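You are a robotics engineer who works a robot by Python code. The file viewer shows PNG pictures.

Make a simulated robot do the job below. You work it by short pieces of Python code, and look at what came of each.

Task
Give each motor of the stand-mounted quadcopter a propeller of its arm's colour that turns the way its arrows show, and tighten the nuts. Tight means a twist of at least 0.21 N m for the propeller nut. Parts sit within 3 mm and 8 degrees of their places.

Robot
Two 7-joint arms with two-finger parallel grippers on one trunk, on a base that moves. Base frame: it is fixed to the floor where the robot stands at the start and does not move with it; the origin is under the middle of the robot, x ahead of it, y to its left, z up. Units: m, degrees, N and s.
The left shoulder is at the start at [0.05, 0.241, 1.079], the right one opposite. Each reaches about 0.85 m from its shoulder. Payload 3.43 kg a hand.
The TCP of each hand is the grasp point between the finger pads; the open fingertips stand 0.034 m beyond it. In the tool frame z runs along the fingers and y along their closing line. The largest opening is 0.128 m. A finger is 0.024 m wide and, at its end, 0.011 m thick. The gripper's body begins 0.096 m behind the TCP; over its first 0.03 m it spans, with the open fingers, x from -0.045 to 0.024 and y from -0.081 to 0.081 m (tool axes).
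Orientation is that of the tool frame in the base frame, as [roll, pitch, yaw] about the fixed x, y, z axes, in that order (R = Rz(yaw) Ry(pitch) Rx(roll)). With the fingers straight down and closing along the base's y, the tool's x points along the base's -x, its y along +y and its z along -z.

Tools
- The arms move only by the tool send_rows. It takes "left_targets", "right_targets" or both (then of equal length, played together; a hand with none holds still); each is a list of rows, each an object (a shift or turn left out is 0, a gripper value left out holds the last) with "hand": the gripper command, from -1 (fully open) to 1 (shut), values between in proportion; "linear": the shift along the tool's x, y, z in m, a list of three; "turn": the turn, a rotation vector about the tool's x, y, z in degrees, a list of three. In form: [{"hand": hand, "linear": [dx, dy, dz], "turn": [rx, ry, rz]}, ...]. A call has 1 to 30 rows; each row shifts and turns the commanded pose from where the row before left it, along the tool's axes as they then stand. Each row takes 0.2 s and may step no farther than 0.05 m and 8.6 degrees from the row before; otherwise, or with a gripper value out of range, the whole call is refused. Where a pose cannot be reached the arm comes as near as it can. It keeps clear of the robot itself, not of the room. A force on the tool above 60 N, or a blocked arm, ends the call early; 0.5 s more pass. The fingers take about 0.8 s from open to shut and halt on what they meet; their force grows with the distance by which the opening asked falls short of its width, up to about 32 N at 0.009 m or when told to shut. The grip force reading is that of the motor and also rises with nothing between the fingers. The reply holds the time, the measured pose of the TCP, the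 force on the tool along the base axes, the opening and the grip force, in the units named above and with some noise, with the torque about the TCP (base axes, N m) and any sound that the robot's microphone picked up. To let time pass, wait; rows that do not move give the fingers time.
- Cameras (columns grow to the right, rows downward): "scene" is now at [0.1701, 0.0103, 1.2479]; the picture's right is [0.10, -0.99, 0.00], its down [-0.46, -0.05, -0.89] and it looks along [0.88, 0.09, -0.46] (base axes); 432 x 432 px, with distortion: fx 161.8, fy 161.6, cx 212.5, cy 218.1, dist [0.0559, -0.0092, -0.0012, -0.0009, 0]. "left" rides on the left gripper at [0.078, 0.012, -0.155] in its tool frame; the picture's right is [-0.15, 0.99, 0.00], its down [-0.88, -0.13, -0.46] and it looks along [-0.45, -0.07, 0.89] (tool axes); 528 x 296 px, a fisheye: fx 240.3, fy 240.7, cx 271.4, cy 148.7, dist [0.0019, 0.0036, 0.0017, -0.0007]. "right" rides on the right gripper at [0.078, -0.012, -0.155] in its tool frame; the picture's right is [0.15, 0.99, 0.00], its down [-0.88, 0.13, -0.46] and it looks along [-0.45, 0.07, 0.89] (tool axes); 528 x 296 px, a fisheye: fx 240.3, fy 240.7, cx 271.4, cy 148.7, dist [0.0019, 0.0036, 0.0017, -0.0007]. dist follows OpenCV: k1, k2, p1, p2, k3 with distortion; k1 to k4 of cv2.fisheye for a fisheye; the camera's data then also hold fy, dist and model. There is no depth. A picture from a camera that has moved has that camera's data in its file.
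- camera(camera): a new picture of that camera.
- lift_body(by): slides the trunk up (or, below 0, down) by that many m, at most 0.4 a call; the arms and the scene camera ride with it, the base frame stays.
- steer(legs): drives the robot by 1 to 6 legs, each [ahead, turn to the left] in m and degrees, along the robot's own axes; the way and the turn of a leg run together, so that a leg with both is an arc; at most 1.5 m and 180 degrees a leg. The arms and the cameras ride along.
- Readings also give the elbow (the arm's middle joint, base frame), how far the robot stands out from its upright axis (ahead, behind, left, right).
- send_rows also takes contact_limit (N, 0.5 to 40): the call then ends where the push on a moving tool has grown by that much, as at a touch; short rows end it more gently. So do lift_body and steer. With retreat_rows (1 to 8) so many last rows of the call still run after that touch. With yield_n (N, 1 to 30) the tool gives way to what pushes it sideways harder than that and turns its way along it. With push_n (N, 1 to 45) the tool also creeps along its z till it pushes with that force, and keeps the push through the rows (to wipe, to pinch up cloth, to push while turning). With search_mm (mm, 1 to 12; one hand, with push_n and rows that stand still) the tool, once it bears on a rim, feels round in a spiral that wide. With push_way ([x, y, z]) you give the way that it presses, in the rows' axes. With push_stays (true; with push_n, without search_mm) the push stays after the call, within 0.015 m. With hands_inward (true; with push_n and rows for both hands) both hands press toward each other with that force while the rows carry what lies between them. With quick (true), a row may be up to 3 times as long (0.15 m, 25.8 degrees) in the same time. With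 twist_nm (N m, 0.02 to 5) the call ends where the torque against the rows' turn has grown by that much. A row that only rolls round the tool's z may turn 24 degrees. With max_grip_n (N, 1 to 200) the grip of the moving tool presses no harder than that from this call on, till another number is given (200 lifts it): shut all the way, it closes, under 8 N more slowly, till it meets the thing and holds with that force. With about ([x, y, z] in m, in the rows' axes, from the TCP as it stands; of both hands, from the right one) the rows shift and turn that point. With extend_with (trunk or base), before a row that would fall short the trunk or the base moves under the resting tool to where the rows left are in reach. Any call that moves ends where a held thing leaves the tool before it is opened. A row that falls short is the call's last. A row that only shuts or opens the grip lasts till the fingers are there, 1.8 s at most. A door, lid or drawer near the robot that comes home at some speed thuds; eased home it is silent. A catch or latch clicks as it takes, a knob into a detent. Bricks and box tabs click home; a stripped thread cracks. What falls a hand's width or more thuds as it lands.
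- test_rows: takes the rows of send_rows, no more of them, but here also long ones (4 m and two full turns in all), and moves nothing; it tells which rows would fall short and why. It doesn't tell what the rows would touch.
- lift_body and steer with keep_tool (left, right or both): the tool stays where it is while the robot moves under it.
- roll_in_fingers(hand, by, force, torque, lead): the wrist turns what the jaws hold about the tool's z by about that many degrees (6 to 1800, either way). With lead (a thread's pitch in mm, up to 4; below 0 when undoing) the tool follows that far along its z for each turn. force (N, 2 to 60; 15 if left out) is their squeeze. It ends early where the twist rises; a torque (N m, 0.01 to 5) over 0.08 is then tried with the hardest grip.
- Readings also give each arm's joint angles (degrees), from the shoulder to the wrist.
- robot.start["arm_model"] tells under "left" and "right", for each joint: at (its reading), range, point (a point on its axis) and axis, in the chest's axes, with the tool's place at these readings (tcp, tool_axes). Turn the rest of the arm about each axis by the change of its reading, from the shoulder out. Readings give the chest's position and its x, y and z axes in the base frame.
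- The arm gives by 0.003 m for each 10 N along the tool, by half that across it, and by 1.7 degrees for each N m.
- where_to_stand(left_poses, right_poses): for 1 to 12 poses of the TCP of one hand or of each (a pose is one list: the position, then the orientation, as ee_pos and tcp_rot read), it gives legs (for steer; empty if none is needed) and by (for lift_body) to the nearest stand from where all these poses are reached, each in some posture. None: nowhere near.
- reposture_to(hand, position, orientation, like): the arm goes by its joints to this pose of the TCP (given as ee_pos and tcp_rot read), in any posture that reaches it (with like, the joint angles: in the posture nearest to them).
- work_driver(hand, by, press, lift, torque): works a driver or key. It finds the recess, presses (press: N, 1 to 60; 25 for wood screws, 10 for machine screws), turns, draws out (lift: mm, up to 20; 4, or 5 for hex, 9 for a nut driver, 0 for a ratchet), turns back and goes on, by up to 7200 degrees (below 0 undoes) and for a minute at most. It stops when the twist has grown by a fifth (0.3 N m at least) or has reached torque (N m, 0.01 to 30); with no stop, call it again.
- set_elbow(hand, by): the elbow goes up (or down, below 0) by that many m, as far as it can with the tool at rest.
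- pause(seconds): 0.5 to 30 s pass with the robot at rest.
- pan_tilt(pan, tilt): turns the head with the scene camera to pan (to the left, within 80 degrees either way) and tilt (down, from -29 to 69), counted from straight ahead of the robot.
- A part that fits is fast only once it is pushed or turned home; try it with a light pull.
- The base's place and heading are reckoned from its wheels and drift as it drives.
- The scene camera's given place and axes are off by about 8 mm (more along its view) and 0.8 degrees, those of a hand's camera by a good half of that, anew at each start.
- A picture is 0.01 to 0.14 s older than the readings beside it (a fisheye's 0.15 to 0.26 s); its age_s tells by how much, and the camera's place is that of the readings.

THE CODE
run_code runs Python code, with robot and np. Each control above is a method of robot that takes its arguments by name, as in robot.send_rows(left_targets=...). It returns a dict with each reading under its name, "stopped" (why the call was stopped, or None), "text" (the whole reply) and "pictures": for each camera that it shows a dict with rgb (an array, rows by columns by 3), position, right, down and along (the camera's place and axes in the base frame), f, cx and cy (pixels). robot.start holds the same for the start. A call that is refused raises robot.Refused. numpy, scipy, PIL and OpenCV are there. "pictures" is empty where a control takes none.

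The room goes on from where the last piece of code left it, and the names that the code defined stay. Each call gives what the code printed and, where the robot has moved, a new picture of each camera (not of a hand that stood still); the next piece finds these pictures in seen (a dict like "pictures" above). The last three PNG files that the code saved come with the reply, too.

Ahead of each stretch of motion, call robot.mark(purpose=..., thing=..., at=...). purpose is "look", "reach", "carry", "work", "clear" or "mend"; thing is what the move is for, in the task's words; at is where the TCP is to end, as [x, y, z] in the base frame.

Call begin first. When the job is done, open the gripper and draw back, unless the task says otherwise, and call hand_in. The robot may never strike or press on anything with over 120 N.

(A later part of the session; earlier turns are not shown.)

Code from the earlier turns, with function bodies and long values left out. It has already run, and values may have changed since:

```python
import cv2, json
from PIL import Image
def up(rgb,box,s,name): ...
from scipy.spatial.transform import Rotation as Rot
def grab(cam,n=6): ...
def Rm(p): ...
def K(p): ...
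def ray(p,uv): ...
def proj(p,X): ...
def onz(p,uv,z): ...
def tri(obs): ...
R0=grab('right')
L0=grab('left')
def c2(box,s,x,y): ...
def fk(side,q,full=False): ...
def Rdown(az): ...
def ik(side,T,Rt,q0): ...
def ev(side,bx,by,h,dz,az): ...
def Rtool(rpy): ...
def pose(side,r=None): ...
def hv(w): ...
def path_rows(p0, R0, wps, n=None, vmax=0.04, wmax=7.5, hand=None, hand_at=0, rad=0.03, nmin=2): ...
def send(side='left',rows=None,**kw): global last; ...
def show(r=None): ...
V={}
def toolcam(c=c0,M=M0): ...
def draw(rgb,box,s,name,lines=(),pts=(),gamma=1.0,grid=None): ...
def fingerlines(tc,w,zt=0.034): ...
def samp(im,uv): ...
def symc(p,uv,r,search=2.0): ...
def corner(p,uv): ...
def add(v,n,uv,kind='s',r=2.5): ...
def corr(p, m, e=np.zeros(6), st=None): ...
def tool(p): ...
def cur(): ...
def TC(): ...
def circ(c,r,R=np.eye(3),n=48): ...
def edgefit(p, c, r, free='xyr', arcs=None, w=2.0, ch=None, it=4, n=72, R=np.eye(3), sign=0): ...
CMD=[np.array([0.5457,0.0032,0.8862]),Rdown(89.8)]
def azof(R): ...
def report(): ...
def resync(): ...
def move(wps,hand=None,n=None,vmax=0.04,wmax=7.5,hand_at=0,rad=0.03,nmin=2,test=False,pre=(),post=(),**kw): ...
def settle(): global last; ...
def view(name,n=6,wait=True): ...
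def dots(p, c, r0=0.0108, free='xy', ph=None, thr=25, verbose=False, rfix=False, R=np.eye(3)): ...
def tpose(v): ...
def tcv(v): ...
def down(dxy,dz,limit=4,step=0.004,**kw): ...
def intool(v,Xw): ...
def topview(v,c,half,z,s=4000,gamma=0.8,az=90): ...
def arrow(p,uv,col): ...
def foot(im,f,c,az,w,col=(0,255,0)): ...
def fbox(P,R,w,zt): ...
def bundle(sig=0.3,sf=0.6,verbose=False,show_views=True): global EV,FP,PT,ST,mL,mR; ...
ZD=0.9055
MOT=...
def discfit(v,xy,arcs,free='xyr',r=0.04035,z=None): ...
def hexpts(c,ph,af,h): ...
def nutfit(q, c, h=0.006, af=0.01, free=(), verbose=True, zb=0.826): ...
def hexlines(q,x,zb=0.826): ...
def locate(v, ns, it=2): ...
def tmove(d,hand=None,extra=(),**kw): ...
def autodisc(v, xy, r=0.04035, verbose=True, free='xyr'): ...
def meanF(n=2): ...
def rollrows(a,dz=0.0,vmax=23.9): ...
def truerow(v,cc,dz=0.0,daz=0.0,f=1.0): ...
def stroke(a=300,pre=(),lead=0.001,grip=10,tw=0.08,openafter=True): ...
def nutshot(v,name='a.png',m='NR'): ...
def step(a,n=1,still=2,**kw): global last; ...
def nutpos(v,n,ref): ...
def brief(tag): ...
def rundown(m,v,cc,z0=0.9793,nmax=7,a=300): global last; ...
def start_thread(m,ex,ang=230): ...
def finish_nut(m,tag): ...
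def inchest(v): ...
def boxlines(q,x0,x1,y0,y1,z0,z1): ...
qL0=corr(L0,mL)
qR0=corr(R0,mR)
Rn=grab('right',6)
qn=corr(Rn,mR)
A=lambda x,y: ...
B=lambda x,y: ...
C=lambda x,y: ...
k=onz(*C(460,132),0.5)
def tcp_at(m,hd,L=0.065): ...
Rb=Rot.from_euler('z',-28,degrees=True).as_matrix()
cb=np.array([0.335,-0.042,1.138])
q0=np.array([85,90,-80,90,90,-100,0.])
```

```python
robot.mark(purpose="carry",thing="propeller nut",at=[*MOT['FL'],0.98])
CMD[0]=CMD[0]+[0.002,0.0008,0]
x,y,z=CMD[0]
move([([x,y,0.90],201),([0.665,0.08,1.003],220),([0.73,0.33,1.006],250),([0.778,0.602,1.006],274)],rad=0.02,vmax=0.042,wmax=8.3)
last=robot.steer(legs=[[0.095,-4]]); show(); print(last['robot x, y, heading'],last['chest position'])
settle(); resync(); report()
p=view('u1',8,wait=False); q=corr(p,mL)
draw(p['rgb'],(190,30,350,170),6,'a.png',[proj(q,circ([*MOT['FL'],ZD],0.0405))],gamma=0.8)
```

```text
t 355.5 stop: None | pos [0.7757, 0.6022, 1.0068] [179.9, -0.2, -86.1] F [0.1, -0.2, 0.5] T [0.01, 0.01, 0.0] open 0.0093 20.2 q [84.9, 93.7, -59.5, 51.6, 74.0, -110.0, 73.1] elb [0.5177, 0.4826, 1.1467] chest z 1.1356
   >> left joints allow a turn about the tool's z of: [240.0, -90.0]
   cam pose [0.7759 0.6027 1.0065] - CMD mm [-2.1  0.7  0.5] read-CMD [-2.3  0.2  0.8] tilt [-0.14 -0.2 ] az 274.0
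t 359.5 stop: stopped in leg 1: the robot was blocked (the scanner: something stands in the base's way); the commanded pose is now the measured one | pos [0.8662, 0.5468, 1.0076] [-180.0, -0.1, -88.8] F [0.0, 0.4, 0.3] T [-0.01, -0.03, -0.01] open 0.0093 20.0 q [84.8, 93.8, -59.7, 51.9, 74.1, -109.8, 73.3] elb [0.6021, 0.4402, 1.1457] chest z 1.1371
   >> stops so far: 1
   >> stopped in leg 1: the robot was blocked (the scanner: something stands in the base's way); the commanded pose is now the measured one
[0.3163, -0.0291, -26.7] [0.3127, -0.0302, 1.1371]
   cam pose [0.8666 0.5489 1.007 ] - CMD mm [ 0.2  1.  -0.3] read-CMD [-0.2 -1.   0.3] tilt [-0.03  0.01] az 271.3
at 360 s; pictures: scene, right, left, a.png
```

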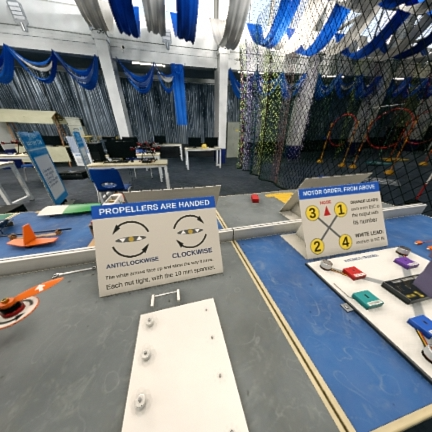

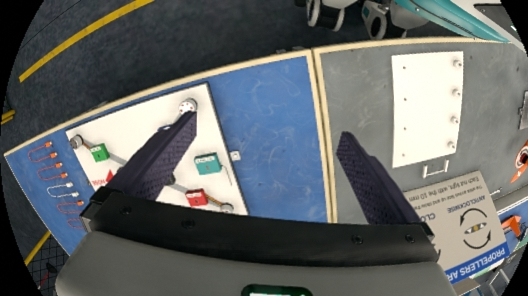

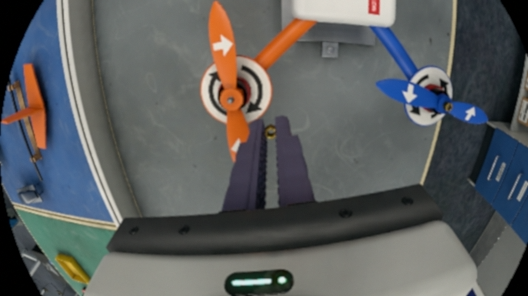

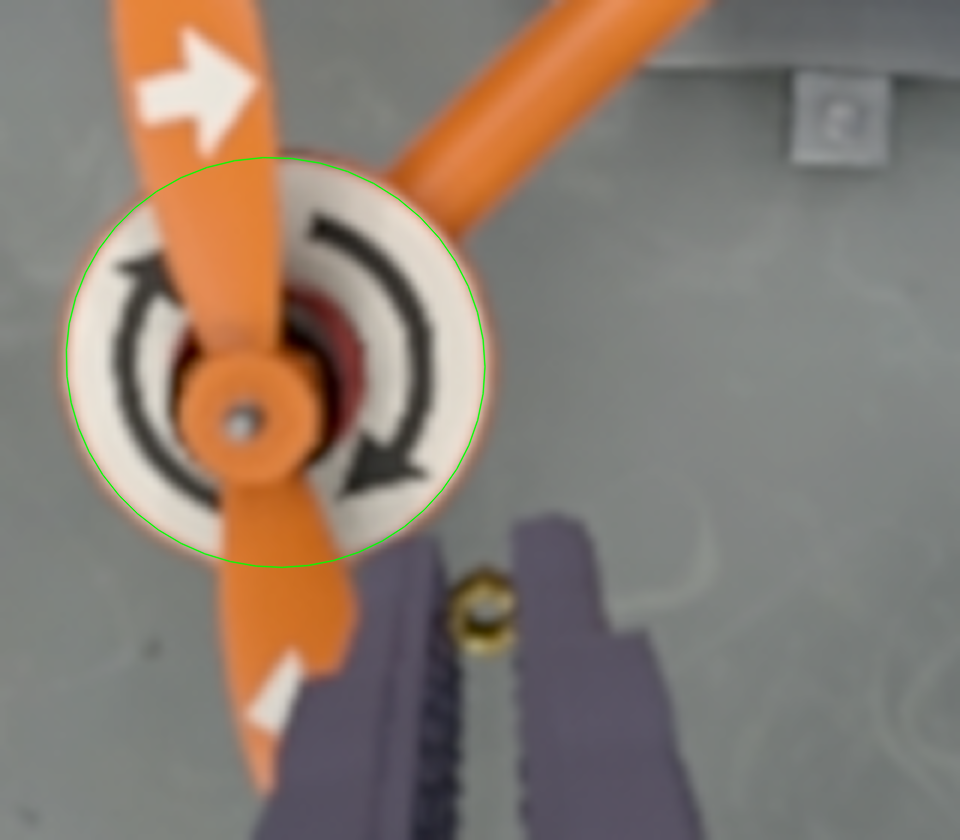

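```python
cc,r=autodisc('u1',MOT['FL']); MOT['FL']=cc[:2].copy()
move([([*MOT['FL'],0.999],270),([*MOT['FL'],0.9865],270)],rad=0.015,vmax=0.025)
p=view('u2',10); cc,r=autodisc('u2',MOT['FL'])
draw(p['rgb'],(255,117,285,147),25,'b.png',[proj(TC(),hexpts([0,0,z],90,0.010,0)[[0,1,2,3,4,5,0]]) for z in (0.028,0.036)],gamma=0.6)
```

```text
disc [0.9038 0.5226 0.9055] r 0.04068 rms 0.09 n 83 axis in tool at nut level [ 0.026  -0.0369  0.0618]
t 361.4 stop: None | pos [0.9036, 0.5205, 0.9859] [179.9, -0.1, -90.2] F [0.1, -0.5, 0.6] T [-0.03, -0.01, 0.01] open 0.0093 19.7 q [83.1, 88.5, -63.1, 48.7, 76.4, -104.9, 74.9] elb [0.626, 0.4281, 1.1499] chest z 1.1447
   >> left joints allow a turn about the tool's z of: [240.0, -90.0]
   >> stops so far: 1
   cam pose [0.9043 0.5219 0.9857] - CMD mm [ 0.5 -0.7 -0.8] read-CMD [-0.2 -2.1 -0.6] tilt [-0.3  -0.04] az 269.8
disc [0.9041 0.5227 0.9055] r 0.0407 rms 0.1 n 71 axis in tool at nut level [-0.0007 -0.0003  0.0406]
at 362 s; pictures: scene, left, b.png
```

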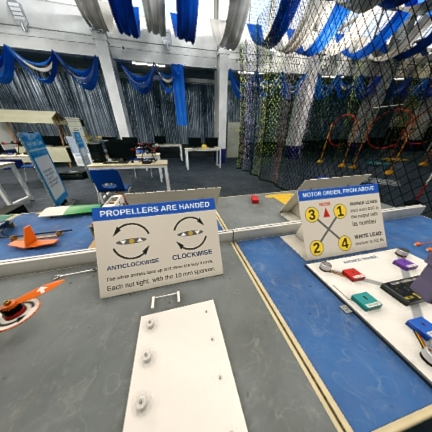

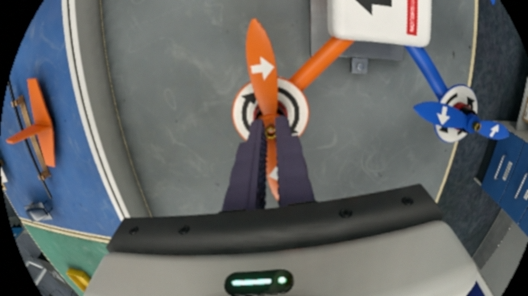

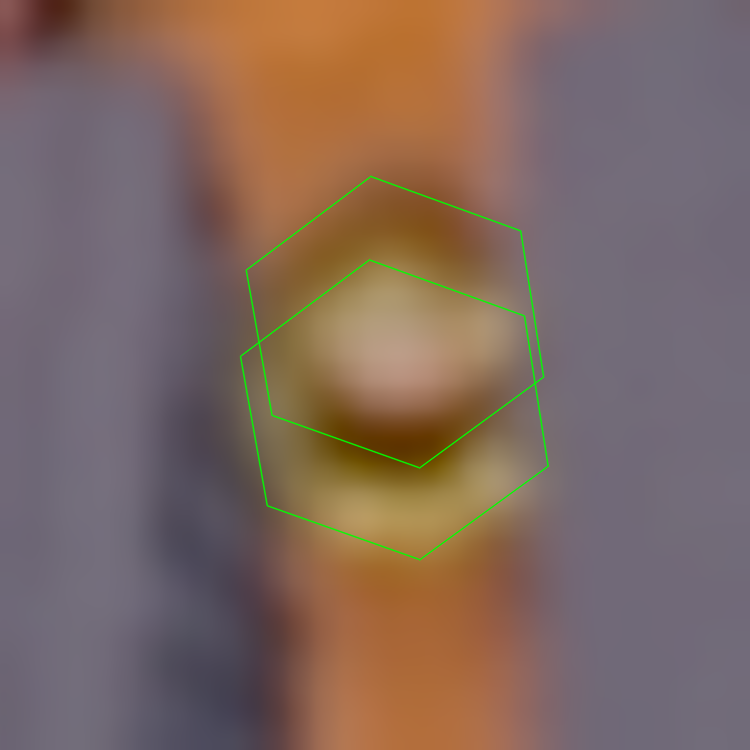

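```python
d=CMD[1]@np.array([-0.0009,-0.0003,0])
down(d[:2],0.012,limit=3,step=0.002)
p=view('u3',10); show(); autodisc('u3',MOT['FL']); print(tpose('u3')[0])
draw(p['rgb'],(245,107,295,157),14,'a.png',gamma=0.6)
```

```text
t 363.5 stop: stopped in row 5 (left hand): the force on the tool changed by as much as was asked; the commanded pose now lies on the row's line, as far along as the tool got | pos [0.9044, 0.5225, 0.9803] [179.9, -0.1, -90.2] F [0.1, 0.3, 0.3] T [0.0, 0.0, 0.0] open 0.0093 20.4 q [82.3, 88.6, -63.5, 48.4, 77.1, -104.0, 74.7] elb [0.6247, 0.4289, 1.1462] chest z 1.1447
   >> left joints allow a turn about the tool's z of: [240.0, -90.0]
   >> stops so far: 1
   >> stopped in row 5 (left hand): the force on the tool changed by as much as was asked; the commanded pose now lies on the row's line, as far along as the tool got
   cam pose [0.9052 0.5227 0.9794] - CMD mm [ 1.1 -0.8  4.9] read-CMD [ 0.3 -1.   5.8] tilt [-0.17 -0.15] az 269.9
t 364.0 stop: None | pos [0.9044, 0.5225, 0.9803] [179.9, -0.1, -90.2] F [-0.3, 0.1, -0.5] T [-0.02, 0.03, 0.0] open 0.0093 20.1 q [82.3, 88.6, -63.5, 48.4, 77.1, -104.0, 74.7] elb [0.6247, 0.4289, 1.1462] chest z 1.1447
   >> stops so far: 1
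disc [0.9041 0.5219 0.9055] r 0.04044 rms 0.09 n 69 axis in tool at nut level [0.001  0.0002 0.0343]
[0.9045 0.523  0.9798]
at 364 s; pictures: scene, left, a.png
```

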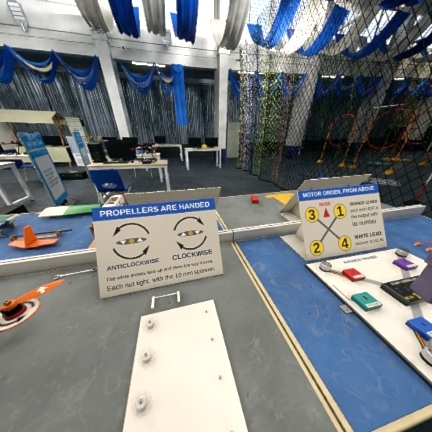

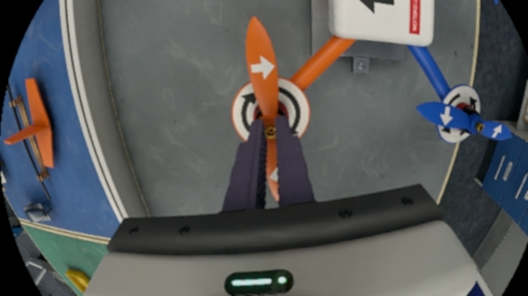

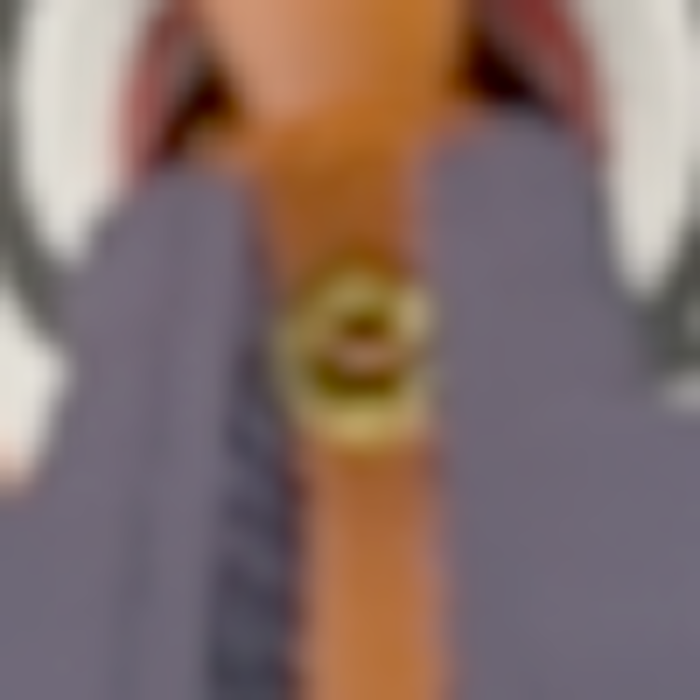

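```python
ok=start_thread('FL',0.0007,ang=222); print('caught',ok)
if ok: finish_nut('FL','u4')
```

```text
t 366.7 stop: None | pos [0.9035, 0.5209, 0.98] [179.9, -0.3, 47.7] F [1.1, 2.6, 2.8] T [0.11, -0.05, -0.01] open 0.0093 19.4 q [73.8, 89.3, -55.7, 49.9, 77.8, -103.3, -146.6] elb [0.6251, 0.4302, 1.1485] chest z 1.1448
   >> left joints allow a turn about the tool's z of: [20.0, -310.0]
   >> stops so far: 1
t 367.3 stop: None | pos [0.9036, 0.521, 0.98] [-179.9, -0.3, 47.9] F [0.0, 3.6, -1.7] T [0.07, 0.01, -0.02] open 0.0093 20.7 q [73.9, 89.3, -55.6, 49.8, 77.7, -103.5, -146.4] elb [0.6251, 0.4302, 1.1485] chest z 1.1447
   >> left joints allow a turn about the tool's z of: [20.0, -310.0]
   >> stops so far: 1
t 368.0 stop: None | pos [0.9036, 0.521, 0.9801] [180.0, 0.0, 47.9] F [-1.3, 1.6, -7.2] T [0.07, 0.02, 0.01] open 0.0093 20.5 q [74.0, 89.2, -55.5, 49.7, 77.5, -103.7, -146.4] elb [0.6228, 0.4306, 1.1488] chest z 1.1442
   >> left joints allow a turn about the tool's z of: [20.0, -310.0]
   >> stops so far: 1
caught True
t 368.9 stop: None | pos [0.9045, 0.5217, 0.9813] [180.0, 0.0, 47.9] F [0.3, -0.1, -0.4] T [0.01, 0.0, -0.01] open 0.0183 0.0 q [74.2, 88.9, -55.2, 49.3, 77.0, -104.0, -146.6] elb [0.6264, 0.4305, 1.1509] chest z 1.1443
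   >> left joints allow a turn about the tool's z of: [20.0, -310.0]
   >> stops so far: 1
disc [0.9034 0.5232 0.9055] r 0.04048 rms 0.11 n 80 axis in tool at nut level [ 0.0007 -0.0013  0.0366]
back t 373.5 [0.9032, 0.5219, 0.978] az -11.9 F [-1.7, -2.2, -0.7] Tz 0.0 open 0.0095 elb z 1.1482 
turn t 376.7 [0.9042, 0.5227, 0.9774] az 47.9 F [0.4, -2.6, 0.9] Tz 0.0 open 0.0095 elb z 1.1475 
disc [0.9045 0.522  0.9055] r 0.04057 rms 0.12 n 77 axis in tool at nut level [-0.0002  0.0022  0.0327]
back t 382.2 [0.9037, 0.5221, 0.9781] az -12.0 F [-0.2, 0.2, 0.4] Tz 0.0 open 0.0091 elb z 1.1454 
turn t 385.4 [0.9056, 0.5228, 0.9768] az 47.7 F [1.1, 2.5, -0.2] Tz 0.02 open 0.0091 elb z 1.1451 
disc [0.9041 0.5224 0.9055] r 0.04058 rms 0.11 n 79 axis in tool at nut level [ 0.0003 -0.0001  0.0315]
back t 390.3 [0.9039, 0.521, 0.9766] az -12.0 F [-0.3, 0.1, -0.4] Tz -0.02 open 0.0094 elb z 1.1381 
turn t 393.5 [0.9037, 0.5224, 0.9751] az 47.8 F [1.5, 1.6, 0.3] Tz -0.05 open 0.0093 elb z 1.1449 
disc [0.9047 0.5234 0.9055] r 0.04057 rms 0.1 n 79 axis in tool at nut level [ 0.0013 -0.0006  0.0303]
back t 398.8 [0.9038, 0.5215, 0.9752] az -12.3 F [-1.1, -2.2, -0.6] Tz -0.02 open 0.0093 elb z 1.1363 
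turn t 402.1 [0.9042, 0.5235, 0.9753] az 47.8 F [-1.1, -2.1, 0.0] Tz 0.0 open 0.0093 elb z 1.1391 
disc [0.9041 0.5224 0.9055] r 0.04064 rms 0.11 n 74 axis in tool at nut level [-0.0003 -0.0002  0.0295]
back t 407.2 [0.9048, 0.5224, 0.9738] az -12.3 F [-1.1, -2.4, 0.4] Tz -0.01 open 0.0094 elb z 1.1324 
turn t 410.4 [0.9044, 0.5228, 0.9733] az 47.9 F [2.0, 1.6, 2.3] Tz -0.01 open 0.0093 elb z 1.1479 
disc [0.9038 0.5221 0.9055] r 0.04069 rms 0.1 n 81 axis in tool at nut level [-0.0006  0.0002  0.0291]
back t 415.2 [0.9035, 0.5219, 0.9734] az -11.8 F [-0.3, -1.1, 2.1] Tz -0.05 open 0.0094 elb z 1.1348 
turn t 416.8 [0.9035, 0.5222, 0.9734] az -67.3 F [0.4, 0.3, 1.6] Tz -0.02 open 0.0093 elb z 1.1403 stopped in row 4 (left hand): the torque grew by the amount asked; the commanded pose is now the measured one
seated True
disc [0.9036 0.5214 0.9055] r 0.04041 rms 0.1 n 69 axis in tool at nut level [0.0009 0.0002 0.0278]
t 417.3 stop: None | pos [0.9034, 0.5222, 0.9734] [180.0, -0.2, -67.3] F [-0.1, 0.2, 0.6] T [0.06, 0.03, -0.05] open 0.0093 19.1 q [22.7, 86.1, -0.2, 49.4, 72.4, -104.5, 97.3] elb [0.6249, 0.4299, 1.1403] chest z 1.153
   >> stops so far: 1
at 417 s; pictures: scene, left, a.png
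```

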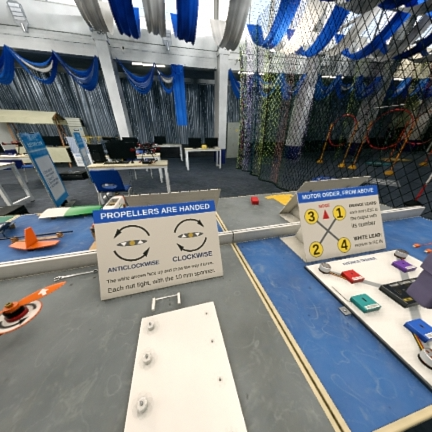

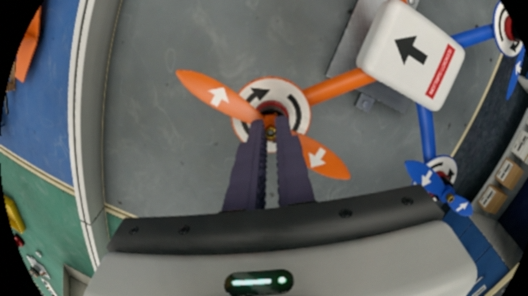

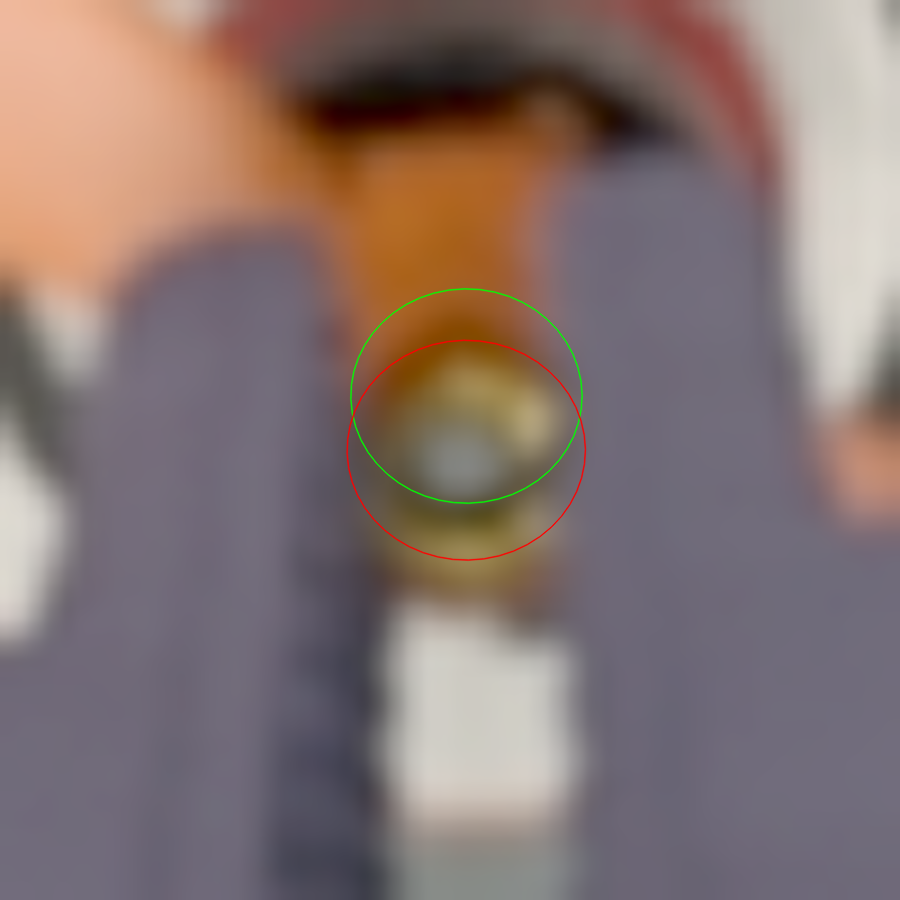

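```python
robot.mark(purpose="clear",thing="propeller nut",at=[CMD[0][0],CMD[0][1],1.0])
send('left',[dict(hand=hv(0.028))],max_grip_n=200)
view('u5',10)
robot.mark(purpose="reach",thing="spanner",at=[1.081,0.235,0.857])
x,y,z=CMD[0]; a0=azof(CMD[1])
W=[([x,y,1.002],a0),([0.965,0.44,1.0],195),([1.020,0.366,0.985],96)]
rows=path_rows(CMD[0],CMD[1],[(np.array(w[0]),Rdown(w[1])) for w in W],vmax=0.02,wmax=8.3,rad=0.012)
print(len(rows),robot.test_rows(left_targets=rows)['text'])
```

```text
t 418.2 stop: None | pos [0.903, 0.5226, 0.974] [179.9, -0.2, -66.8] F [0.0, 0.2, 0.3] T [0.0, 0.0, 0.0] open 0.0285 0.0 q [22.1, 86.1, 0.2, 49.4, 72.6, -104.4, 97.8] elb [0.6249, 0.4299, 1.1403] chest z 1.153
   >> left joints allow a turn about the tool's z of: [270.0, -80.0]
   >> stops so far: 1
28 every row is in reach
at 419 s; pictures: scene, left
```

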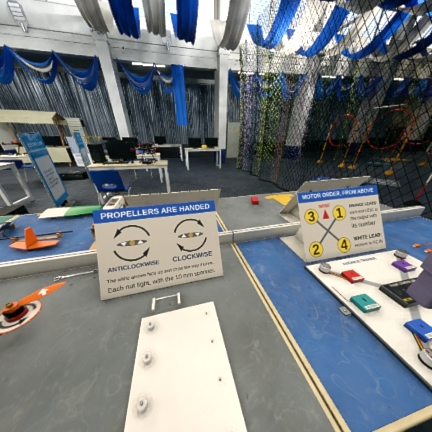

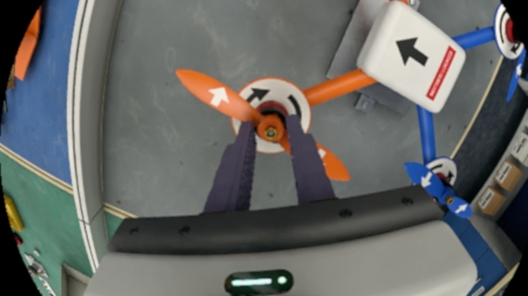

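```python
move(W,vmax=0.02,wmax=8.3,rad=0.012)
last=robot.steer(legs=[[0,-10.5]]); show(); print(last['robot x, y, heading'],last['chest position'])
settle(); resync(); report()
p=view('v1',10,wait=False)
draw(p['rgb'],(200,10,350,200),5,'a.png',gamma=0.8)
```

```text
t 424.6 stop: None | pos [1.0213, 0.3662, 0.9851] [-179.9, -0.1, 96.3] F [0.3, 0.7, 0.7] T [-0.02, 0.01, -0.03] open 0.0285 0.1 q [81.1, 57.8, -37.5, 32.7, 47.9, -108.1, -91.4] elb [0.7368, 0.3148, 1.1413] chest z 1.153
   >> left joints allow a turn about the tool's z of: [80.0, -270.0]
   >> stops so far: 1
   cam pose [1.0211 0.3649 0.9851] - CMD mm [ 1.1 -1.1  0.1] read-CMD [1.3 0.2 0.1] tilt [-0.11 -0.04] az 96.3
t 427.3 stop: stopped in leg 1: the robot was blocked (the scanner: something stands in the base's way); the commanded pose is now the measured one | pos [1.0385, 0.3342, 0.9865] [179.9, -0.1, 93.8] F [0.7, 0.4, 0.2] T [-0.01, 0.01, -0.02] open 0.0285 0.1 q [81.0, 57.8, -37.5, 32.8, 47.9, -108.1, -91.2] elb [0.7527, 0.2938, 1.1427] chest z 1.153
   >> stops so far: 2
   >> stopped in leg 1: the robot was blocked (the scanner: something stands in the base's way); the commanded pose is now the measured one
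[0.3132, -0.0294, -29.3] [0.3115, -0.0306, 1.153]
   cam pose [1.0386 0.3353 0.9847] - CMD mm [ 0.1  0.6 -0.9] read-CMD [-0.1 -0.6  0.9] tilt [0.13 0.08] az 94.0
at 428 s; pictures: scene, right, left, a.png
```

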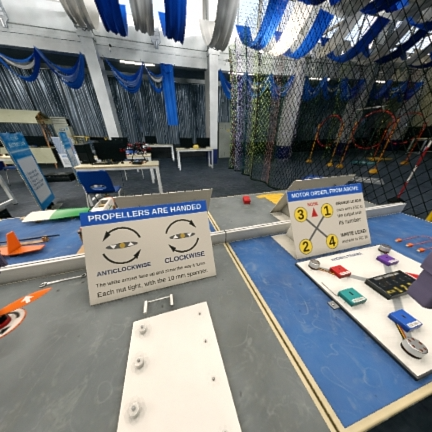

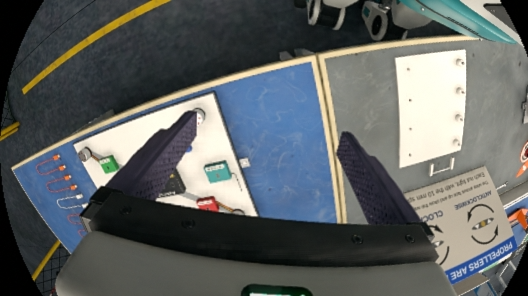

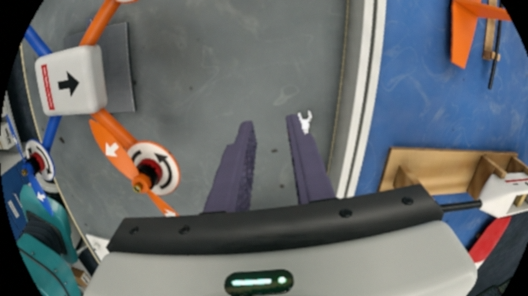

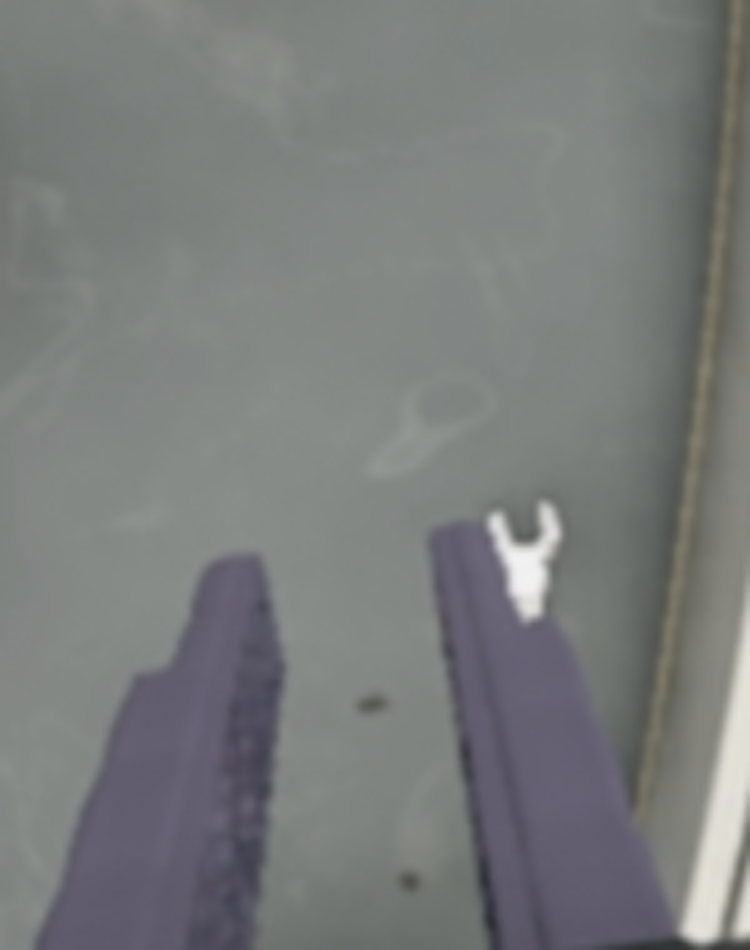

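```python
q=corr(V['v1'],mL); print('jaw',onz(q,c2((200,10),5,527,528),0.826),'stains',onz(q,c2((200,10),5,372,704),0.822),onz(q,c2((200,10),5,409,881),0.822))
qd=corr(V['d4'],mL); print('before',onz(qd,c2((385,45),9,8,527),0.822),onz(qd,c2((385,45),9,26,903),0.822))
def Rlean(az,lean,dirn=0.0):
    a=np.radians(dirn); ax=np.array([np.sin(a),-np.cos(a),0])   # tips swing toward azimuth dirn
    return Rot.from_rotvec(ax*np.radians(lean)).as_matrix()@Rdown(az)
print(Rlean(86,3,-4)[:,2])
for lean in (0,2,3,4):
    Rl=Rlean(86,lean,-4); tip=np.array([1.082,0.237,0.823]); t=tip-0.034*Rl[:,2]
    print(lean,end=' '); move([([1.07,0.25,0.93],Rl),(t+[0,0,0.02],Rl),(t,Rl)],test=True)
```

```text
jaw [1.0855 0.3021 0.826 ] stains [1.0366 0.2472 0.822 ] [1.0438 0.1794 0.822 ]
before [1.0361 0.2454 0.822 ] [1.0429 0.1769 0.822 ]
[ 0.0522 -0.0037 -0.9986]
0 7 left hand would fall short: row 6 (row 6: the arm is stretched; short by 0.021 m and 0.0 degrees; no clear posture reaches the last pose from here; it does with the base 0.1 m ahead and 0.0 to the left; it does with the tool turned by [10.0, -11.0, 0.0] degrees about the base axes; with extend_with the robot looks for a place from which the rows are in reach)
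2 7 every row is in reach
3 7 every row is in reach
4 7 every row is in reach
at 428 s; pictures: scene
```

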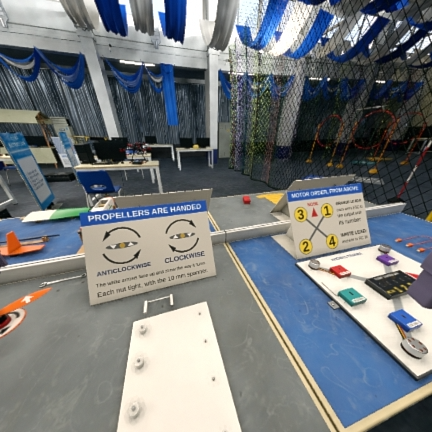

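```python
Rl=Rlean(86,3,-4); tip=np.array([1.082,0.238,0.823]); t=tip-0.034*Rl[:,2]
move([([1.066,0.255,0.92],Rl),(t+[0,0,0.022],Rl)],vmax=0.03,rad=0.03)
p=view('v2',12); q=corr(p,mL)
draw(p['rgb'],(220,30,330,210),5,'a.png',fingerlines(TC(),last['left_opening']),gamma=0.8)
im,f=topview('v2',(1.083,0.245),0.085,0.826,s=6000); foot(im,f,tip,86,0.0285); Image.fromarray(im).save('b.png')
```

```text
t 429.8 stop: None | pos [1.0801, 0.2384, 0.8798] [177.3, -0.1, 85.8] F [-0.4, -0.4, 0.4] T [0.02, 0.01, -0.01] open 0.0285 0.0 q [72.6, 46.4, -37.0, 28.5, 48.8, -94.1, -91.2] elb [0.7663, 0.239, 1.0911] chest z 1.1439
   >> left joints allow a turn about the tool's z of: [80.0, -270.0]
   >> stops so far: 2
   cam pose [1.0794 0.2378 0.8796] - CMD mm [-0.9 -0.3  0.7] read-CMD [-0.1  0.3  0.8] tilt [ 2.78 -0.13] az 85.9
at 430 s; pictures: scene, left, a.png, b.png
```

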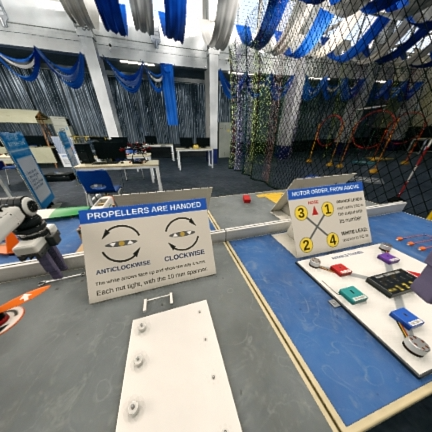

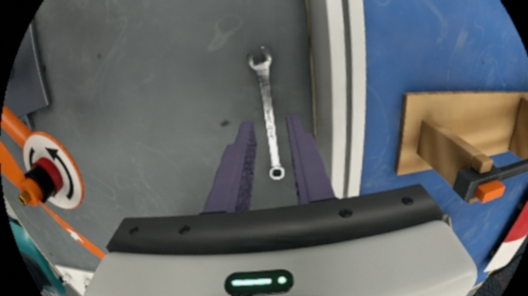

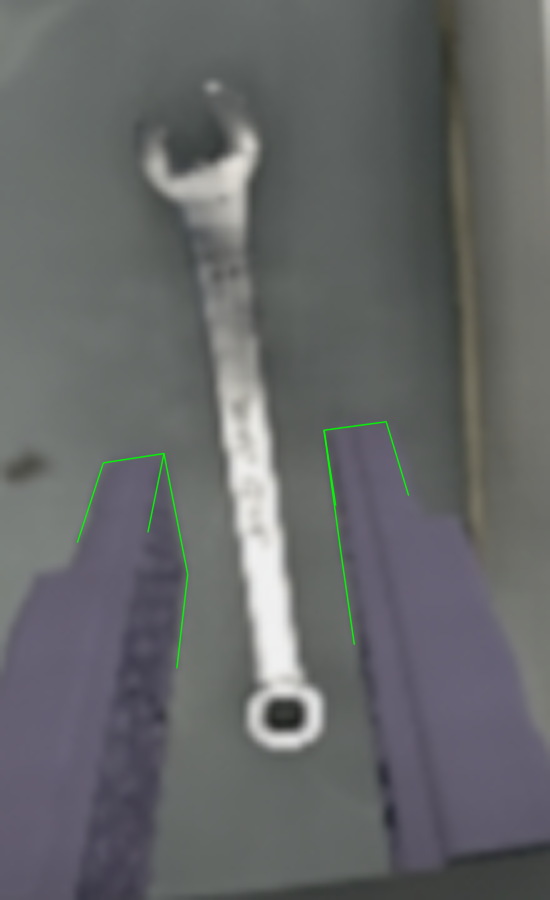

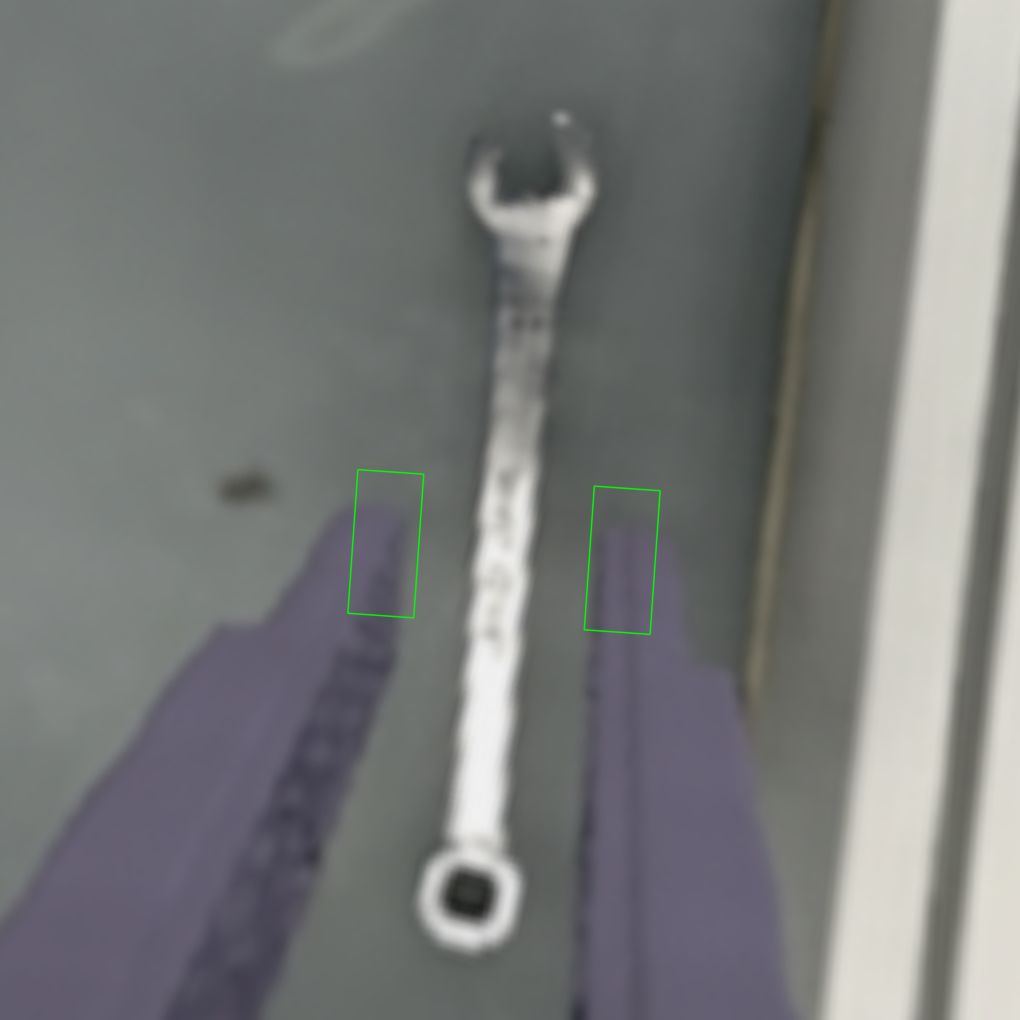

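```python
P,R=tpose('v2'); tipnow=P+0.034*R[:,2]; print(tipnow)
Rl=Rlean(84.3,3,-5.7); d=np.array([1.0817-tipnow[0],0.238-tipnow[1],-0.010])
move([(CMD[0]+d,Rl)],hand=hv(0.02),vmax=0.01)
down([0,0],0.018,limit=3,step=0.003)
p=view('v3',10); show(); P,R=tpose('v3'); print(P+0.034*R[:,2])
draw(p['rgb'],(220,30,330,210),5,'a.png',fingerlines(TC(),last['left_opening']),gamma=0.8)
```

```text
[1.0816 0.2381 0.8454]
t 431.3 stop: None | pos [1.0805, 0.2383, 0.8694] [177.2, -0.1, 84.3] F [0.0, -0.6, 0.3] T [-0.01, 0.01, 0.02] open 0.0206 0.2 q [72.4, 45.7, -37.1, 26.3, 48.7, -92.4, -93.7] elb [0.7687, 0.2338, 1.0894] chest z 1.1439
   >> left joints allow a turn about the tool's z of: [80.0, -270.0]
   >> stops so far: 2
   cam pose [1.0807 0.2375 0.8692] - CMD mm [ 0.4 -0.5  0.3] read-CMD [0.2 0.3 0.4] tilt [ 2.88 -0.16] az 84.3
t 433.1 stop: stopped in row 6 (left hand): the force on the tool changed by as much as was asked; the commanded pose now lies on the row's line, as far along as the tool got | pos [1.0785, 0.238, 0.8537] [177.2, -0.1, 84.3] F [-0.8, 0.0, -0.7] T [0.01, 0.02, 0.0] open 0.0206 0.1 q [70.8, 45.4, -36.6, 26.0, 48.9, -90.8, -93.6] elb [0.7693, 0.2347, 1.0848] chest z 1.1439
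   >> left joints allow a turn about the tool's z of: [80.0, -270.0]
   >> stops so far: 2
   >> stopped in row 6 (left hand): the force on the tool changed by as much as was asked; the commanded pose now lies on the row's line, as far along as the tool got
   cam pose [1.0795 0.238  0.8544] - CMD mm [-0.8 -0.1  3.5] read-CMD [-1.8 -0.   2.7] tilt [ 2.73 -0.2 ] az 84.4
t 433.6 stop: None | pos [1.0785, 0.2381, 0.8537] [177.2, -0.1, 84.3] F [1.1, -1.5, -0.3] T [0.0, 0.01, -0.05] open 0.0206 0.0 q [70.8, 45.4, -36.6, 26.0, 48.9, -90.8, -93.6] elb [0.7693, 0.2347, 1.0848] chest z 1.1439
   >> stops so far: 2
[1.0813 0.2379 0.8201]
at 434 s; pictures: scene, left, a.png
```

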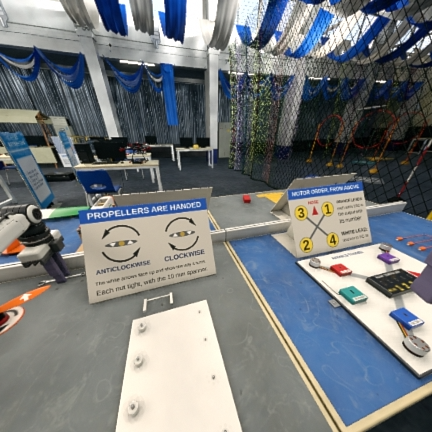

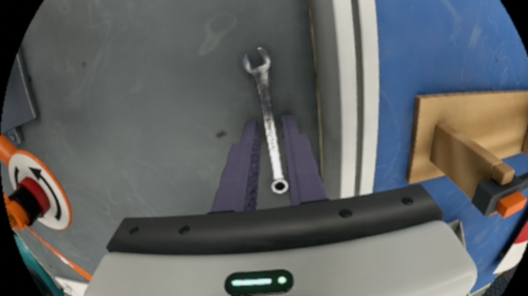

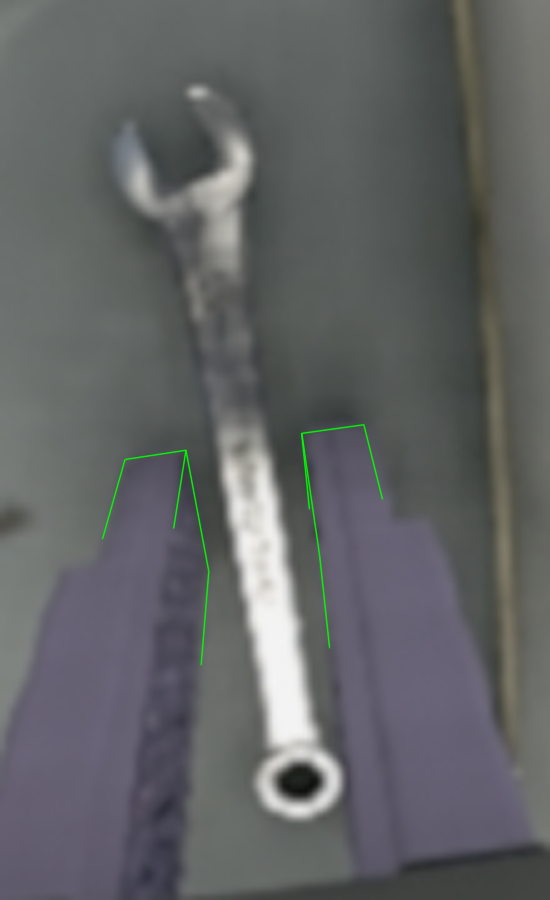

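```python
resync(); HOME_SP=(CMD[0].copy(),Rl.copy()); CMD[1]=Rl.copy()
send('left',[dict(hand=1.0)],max_grip_n=200)
p=view('v4',10); show()
draw(p['rgb'],(220,30,330,210),5,'a.png',fingerlines(TC(),last['left_opening']),gamma=0.8)
for v,m in (('o8','NR'),('q6','FR'),('s4','NL'),('u5','FL')):
    cc,r=autodisc(v,MOT[m],verbose=False); im,f=topview(v,cc[:2],0.011,0.947,s=20000,gamma=0.7)
    V[v]['top']=im
Image.fromarray(np.vstack([np.hstack([V['s4']['top'],V['u5']['top']]),np.hstack([V['o8']['top'],V['q6']['top']])])).save('b.png')
```

```text
t 434.3 stop: None | pos [1.0785, 0.2382, 0.8537] [177.2, -0.1, 84.3] F [-0.6, -0.5, -0.8] T [0.0, 0.0, 0.04] open 0.0099 32.6 q [70.7, 45.4, -36.6, 26.1, 48.9, -90.9, -93.6] elb [0.7693, 0.2347, 1.0848] chest z 1.1439
   >> left joints allow a turn about the tool's z of: [80.0, -270.0]
   >> stops so far: 2
t 434.9 stop: None | pos [1.0785, 0.2383, 0.8537] [177.2, -0.1, 84.3] F [-0.2, 0.1, -0.8] T [0.02, -0.02, 0.0] open 0.0099 32.1 q [70.7, 45.4, -36.6, 26.1, 48.9, -90.9, -93.6] elb [0.7693, 0.2347, 1.0848] chest z 1.1439
   >> stops so far: 2
at 435 s; pictures: scene, left, a.png, b.png
```

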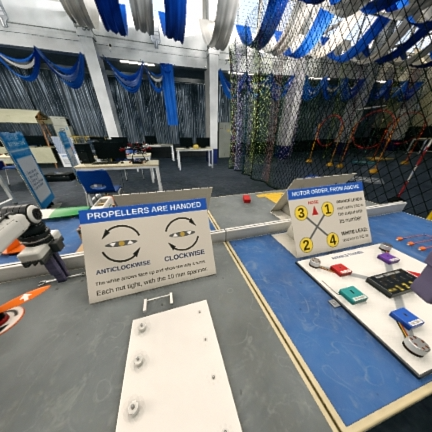

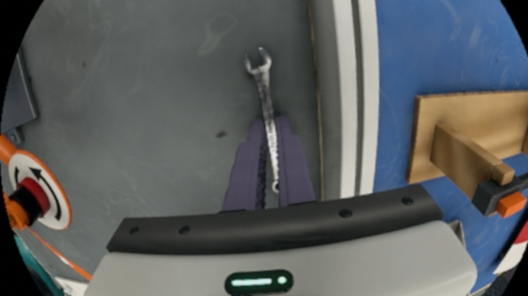

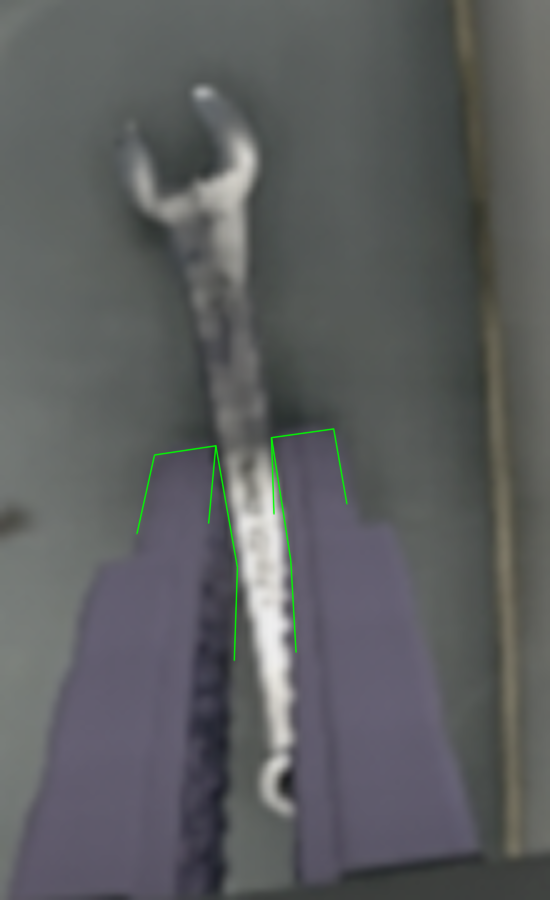

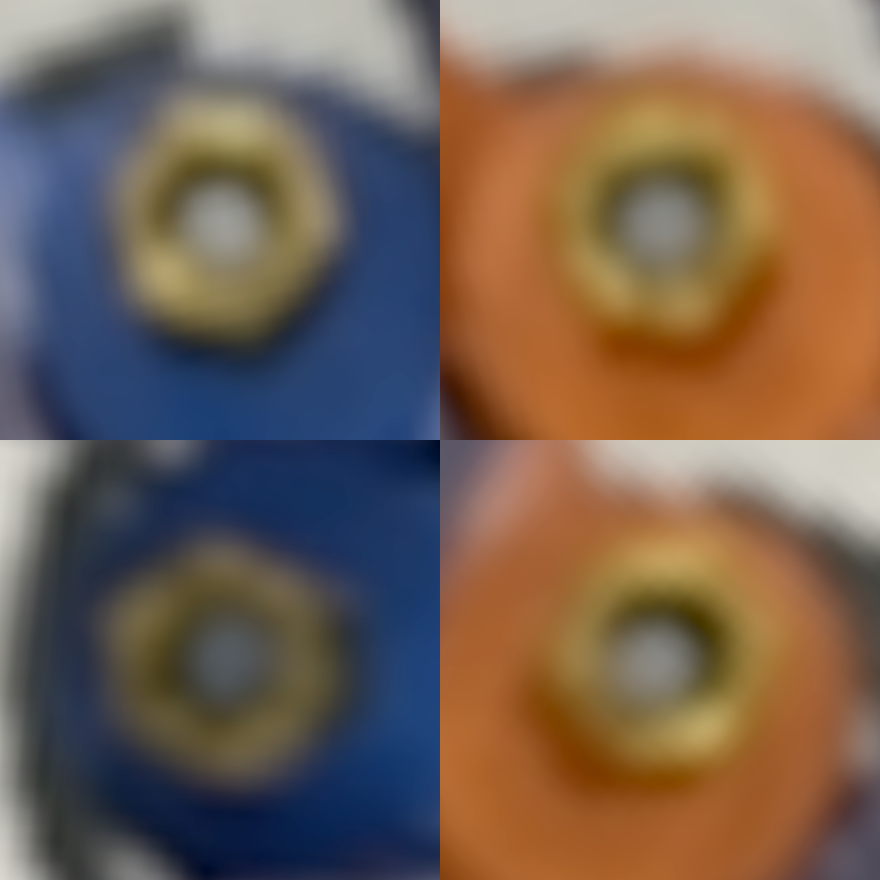

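```python
v=view('w0',wait=False)
from PIL import Image
Image.fromarray(np.clip(v['rgb'],0,255).astype(np.uint8)).resize((1056,592),Image.LANCZOS).save('w0.png')
```

```text
at 435 s; pictures: w0.png
```

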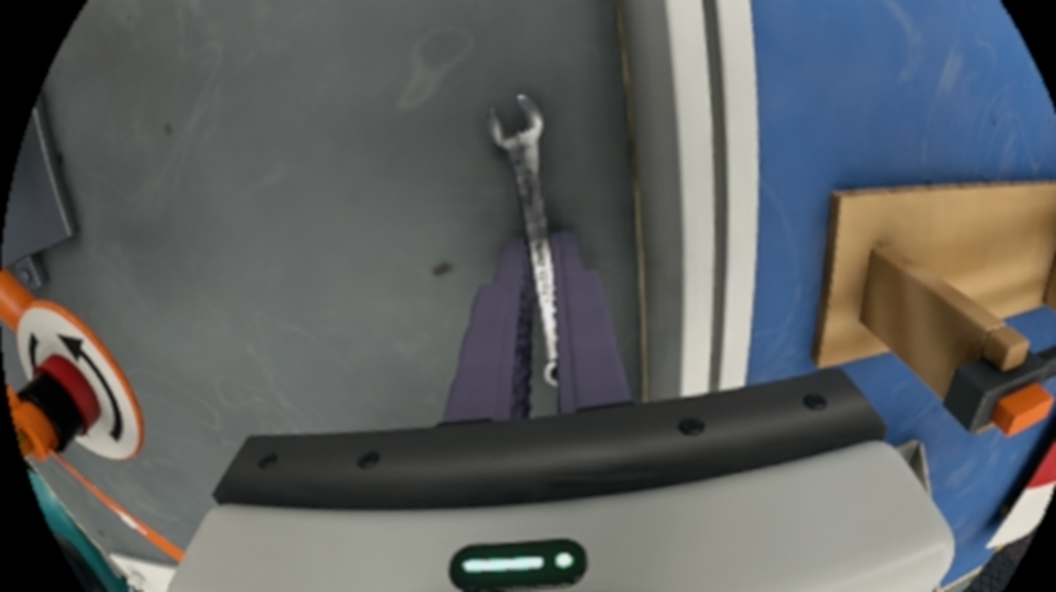

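```python
v=view('w0',n=16,wait=False)
def toolview(vn,c,half,zt,s=12000,gamma=0.8):
    # plan view in the tool frame: up = tool +x, right = tool +y (as seen from above)
    q=tcv(vn); n=int(round(2*half*s)); g=(np.arange(n)+.5)/s-half
    Y=c[1]+g[None,:]+0*g[:,None]; X=c[0]-g[:,None]+0*g[None,:]
    uv=proj(q,np.c_[X.ravel(),Y.ravel(),np.full(n*n,zt)]).reshape(n,n,2).astype(np.float32)
    im=cv2.remap(q['rgb'],uv[...,0],uv[...,1],cv2.INTER_CUBIC); im=((im/255.)**gamma*255).astype(np.uint8)
    f=lambda xy:np.c_[(np.array(xy).reshape(-1,2)[:,1]-c[1]+half)*s-.5,(c[0]+half-np.array(xy).reshape(-1,2)[:,0])*s-.5]
    return im.copy(),f
def gridit(im,f,c,half,st=0.005):
    for x in np.arange(np.ceil((c[0]-half)/st)*st,c[0]+half,st):
        u=f([x,c[1]])[0]; cv2.line(im,(0,int(u[1])),(10,int(u[1])),(0,255,0),1); cv2.putText(im,'%d'%round(x*1e3),(12,int(u[1])+4),0,0.4,(0,255,0),1)
    for y in np.arange(np.ceil((c[1]-half)/st)*st,c[1]+half,st):
        u=f([c[0],y])[0]; cv2.line(im,(int(u[0]),0),(int(u[0]),10),(0,255,0),1); cv2.putText(im,'%d'%round(y*1e3),(int(u[0])-8,22),0,0.4,(0,255,0),1)
im,f=toolview('w0',(0.058,0),0.025,0.031,s=16000); gridit(im,f,(0.058,0),0.025); Image.fromarray(im).save('a.png')
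im,f=toolview('w0',(0.01,0),0.08,0.031,s=5000); gridit(im,f,(0.01,0),0.08,0.01); Image.fromarray(im).save('b.png')
print(TC()['position'])
q0=np.array(last['left_joint angles'])
```

```text
[ 0.0824  0.0133 -0.165 ]
at 435 s; pictures: a.png, b.png
```

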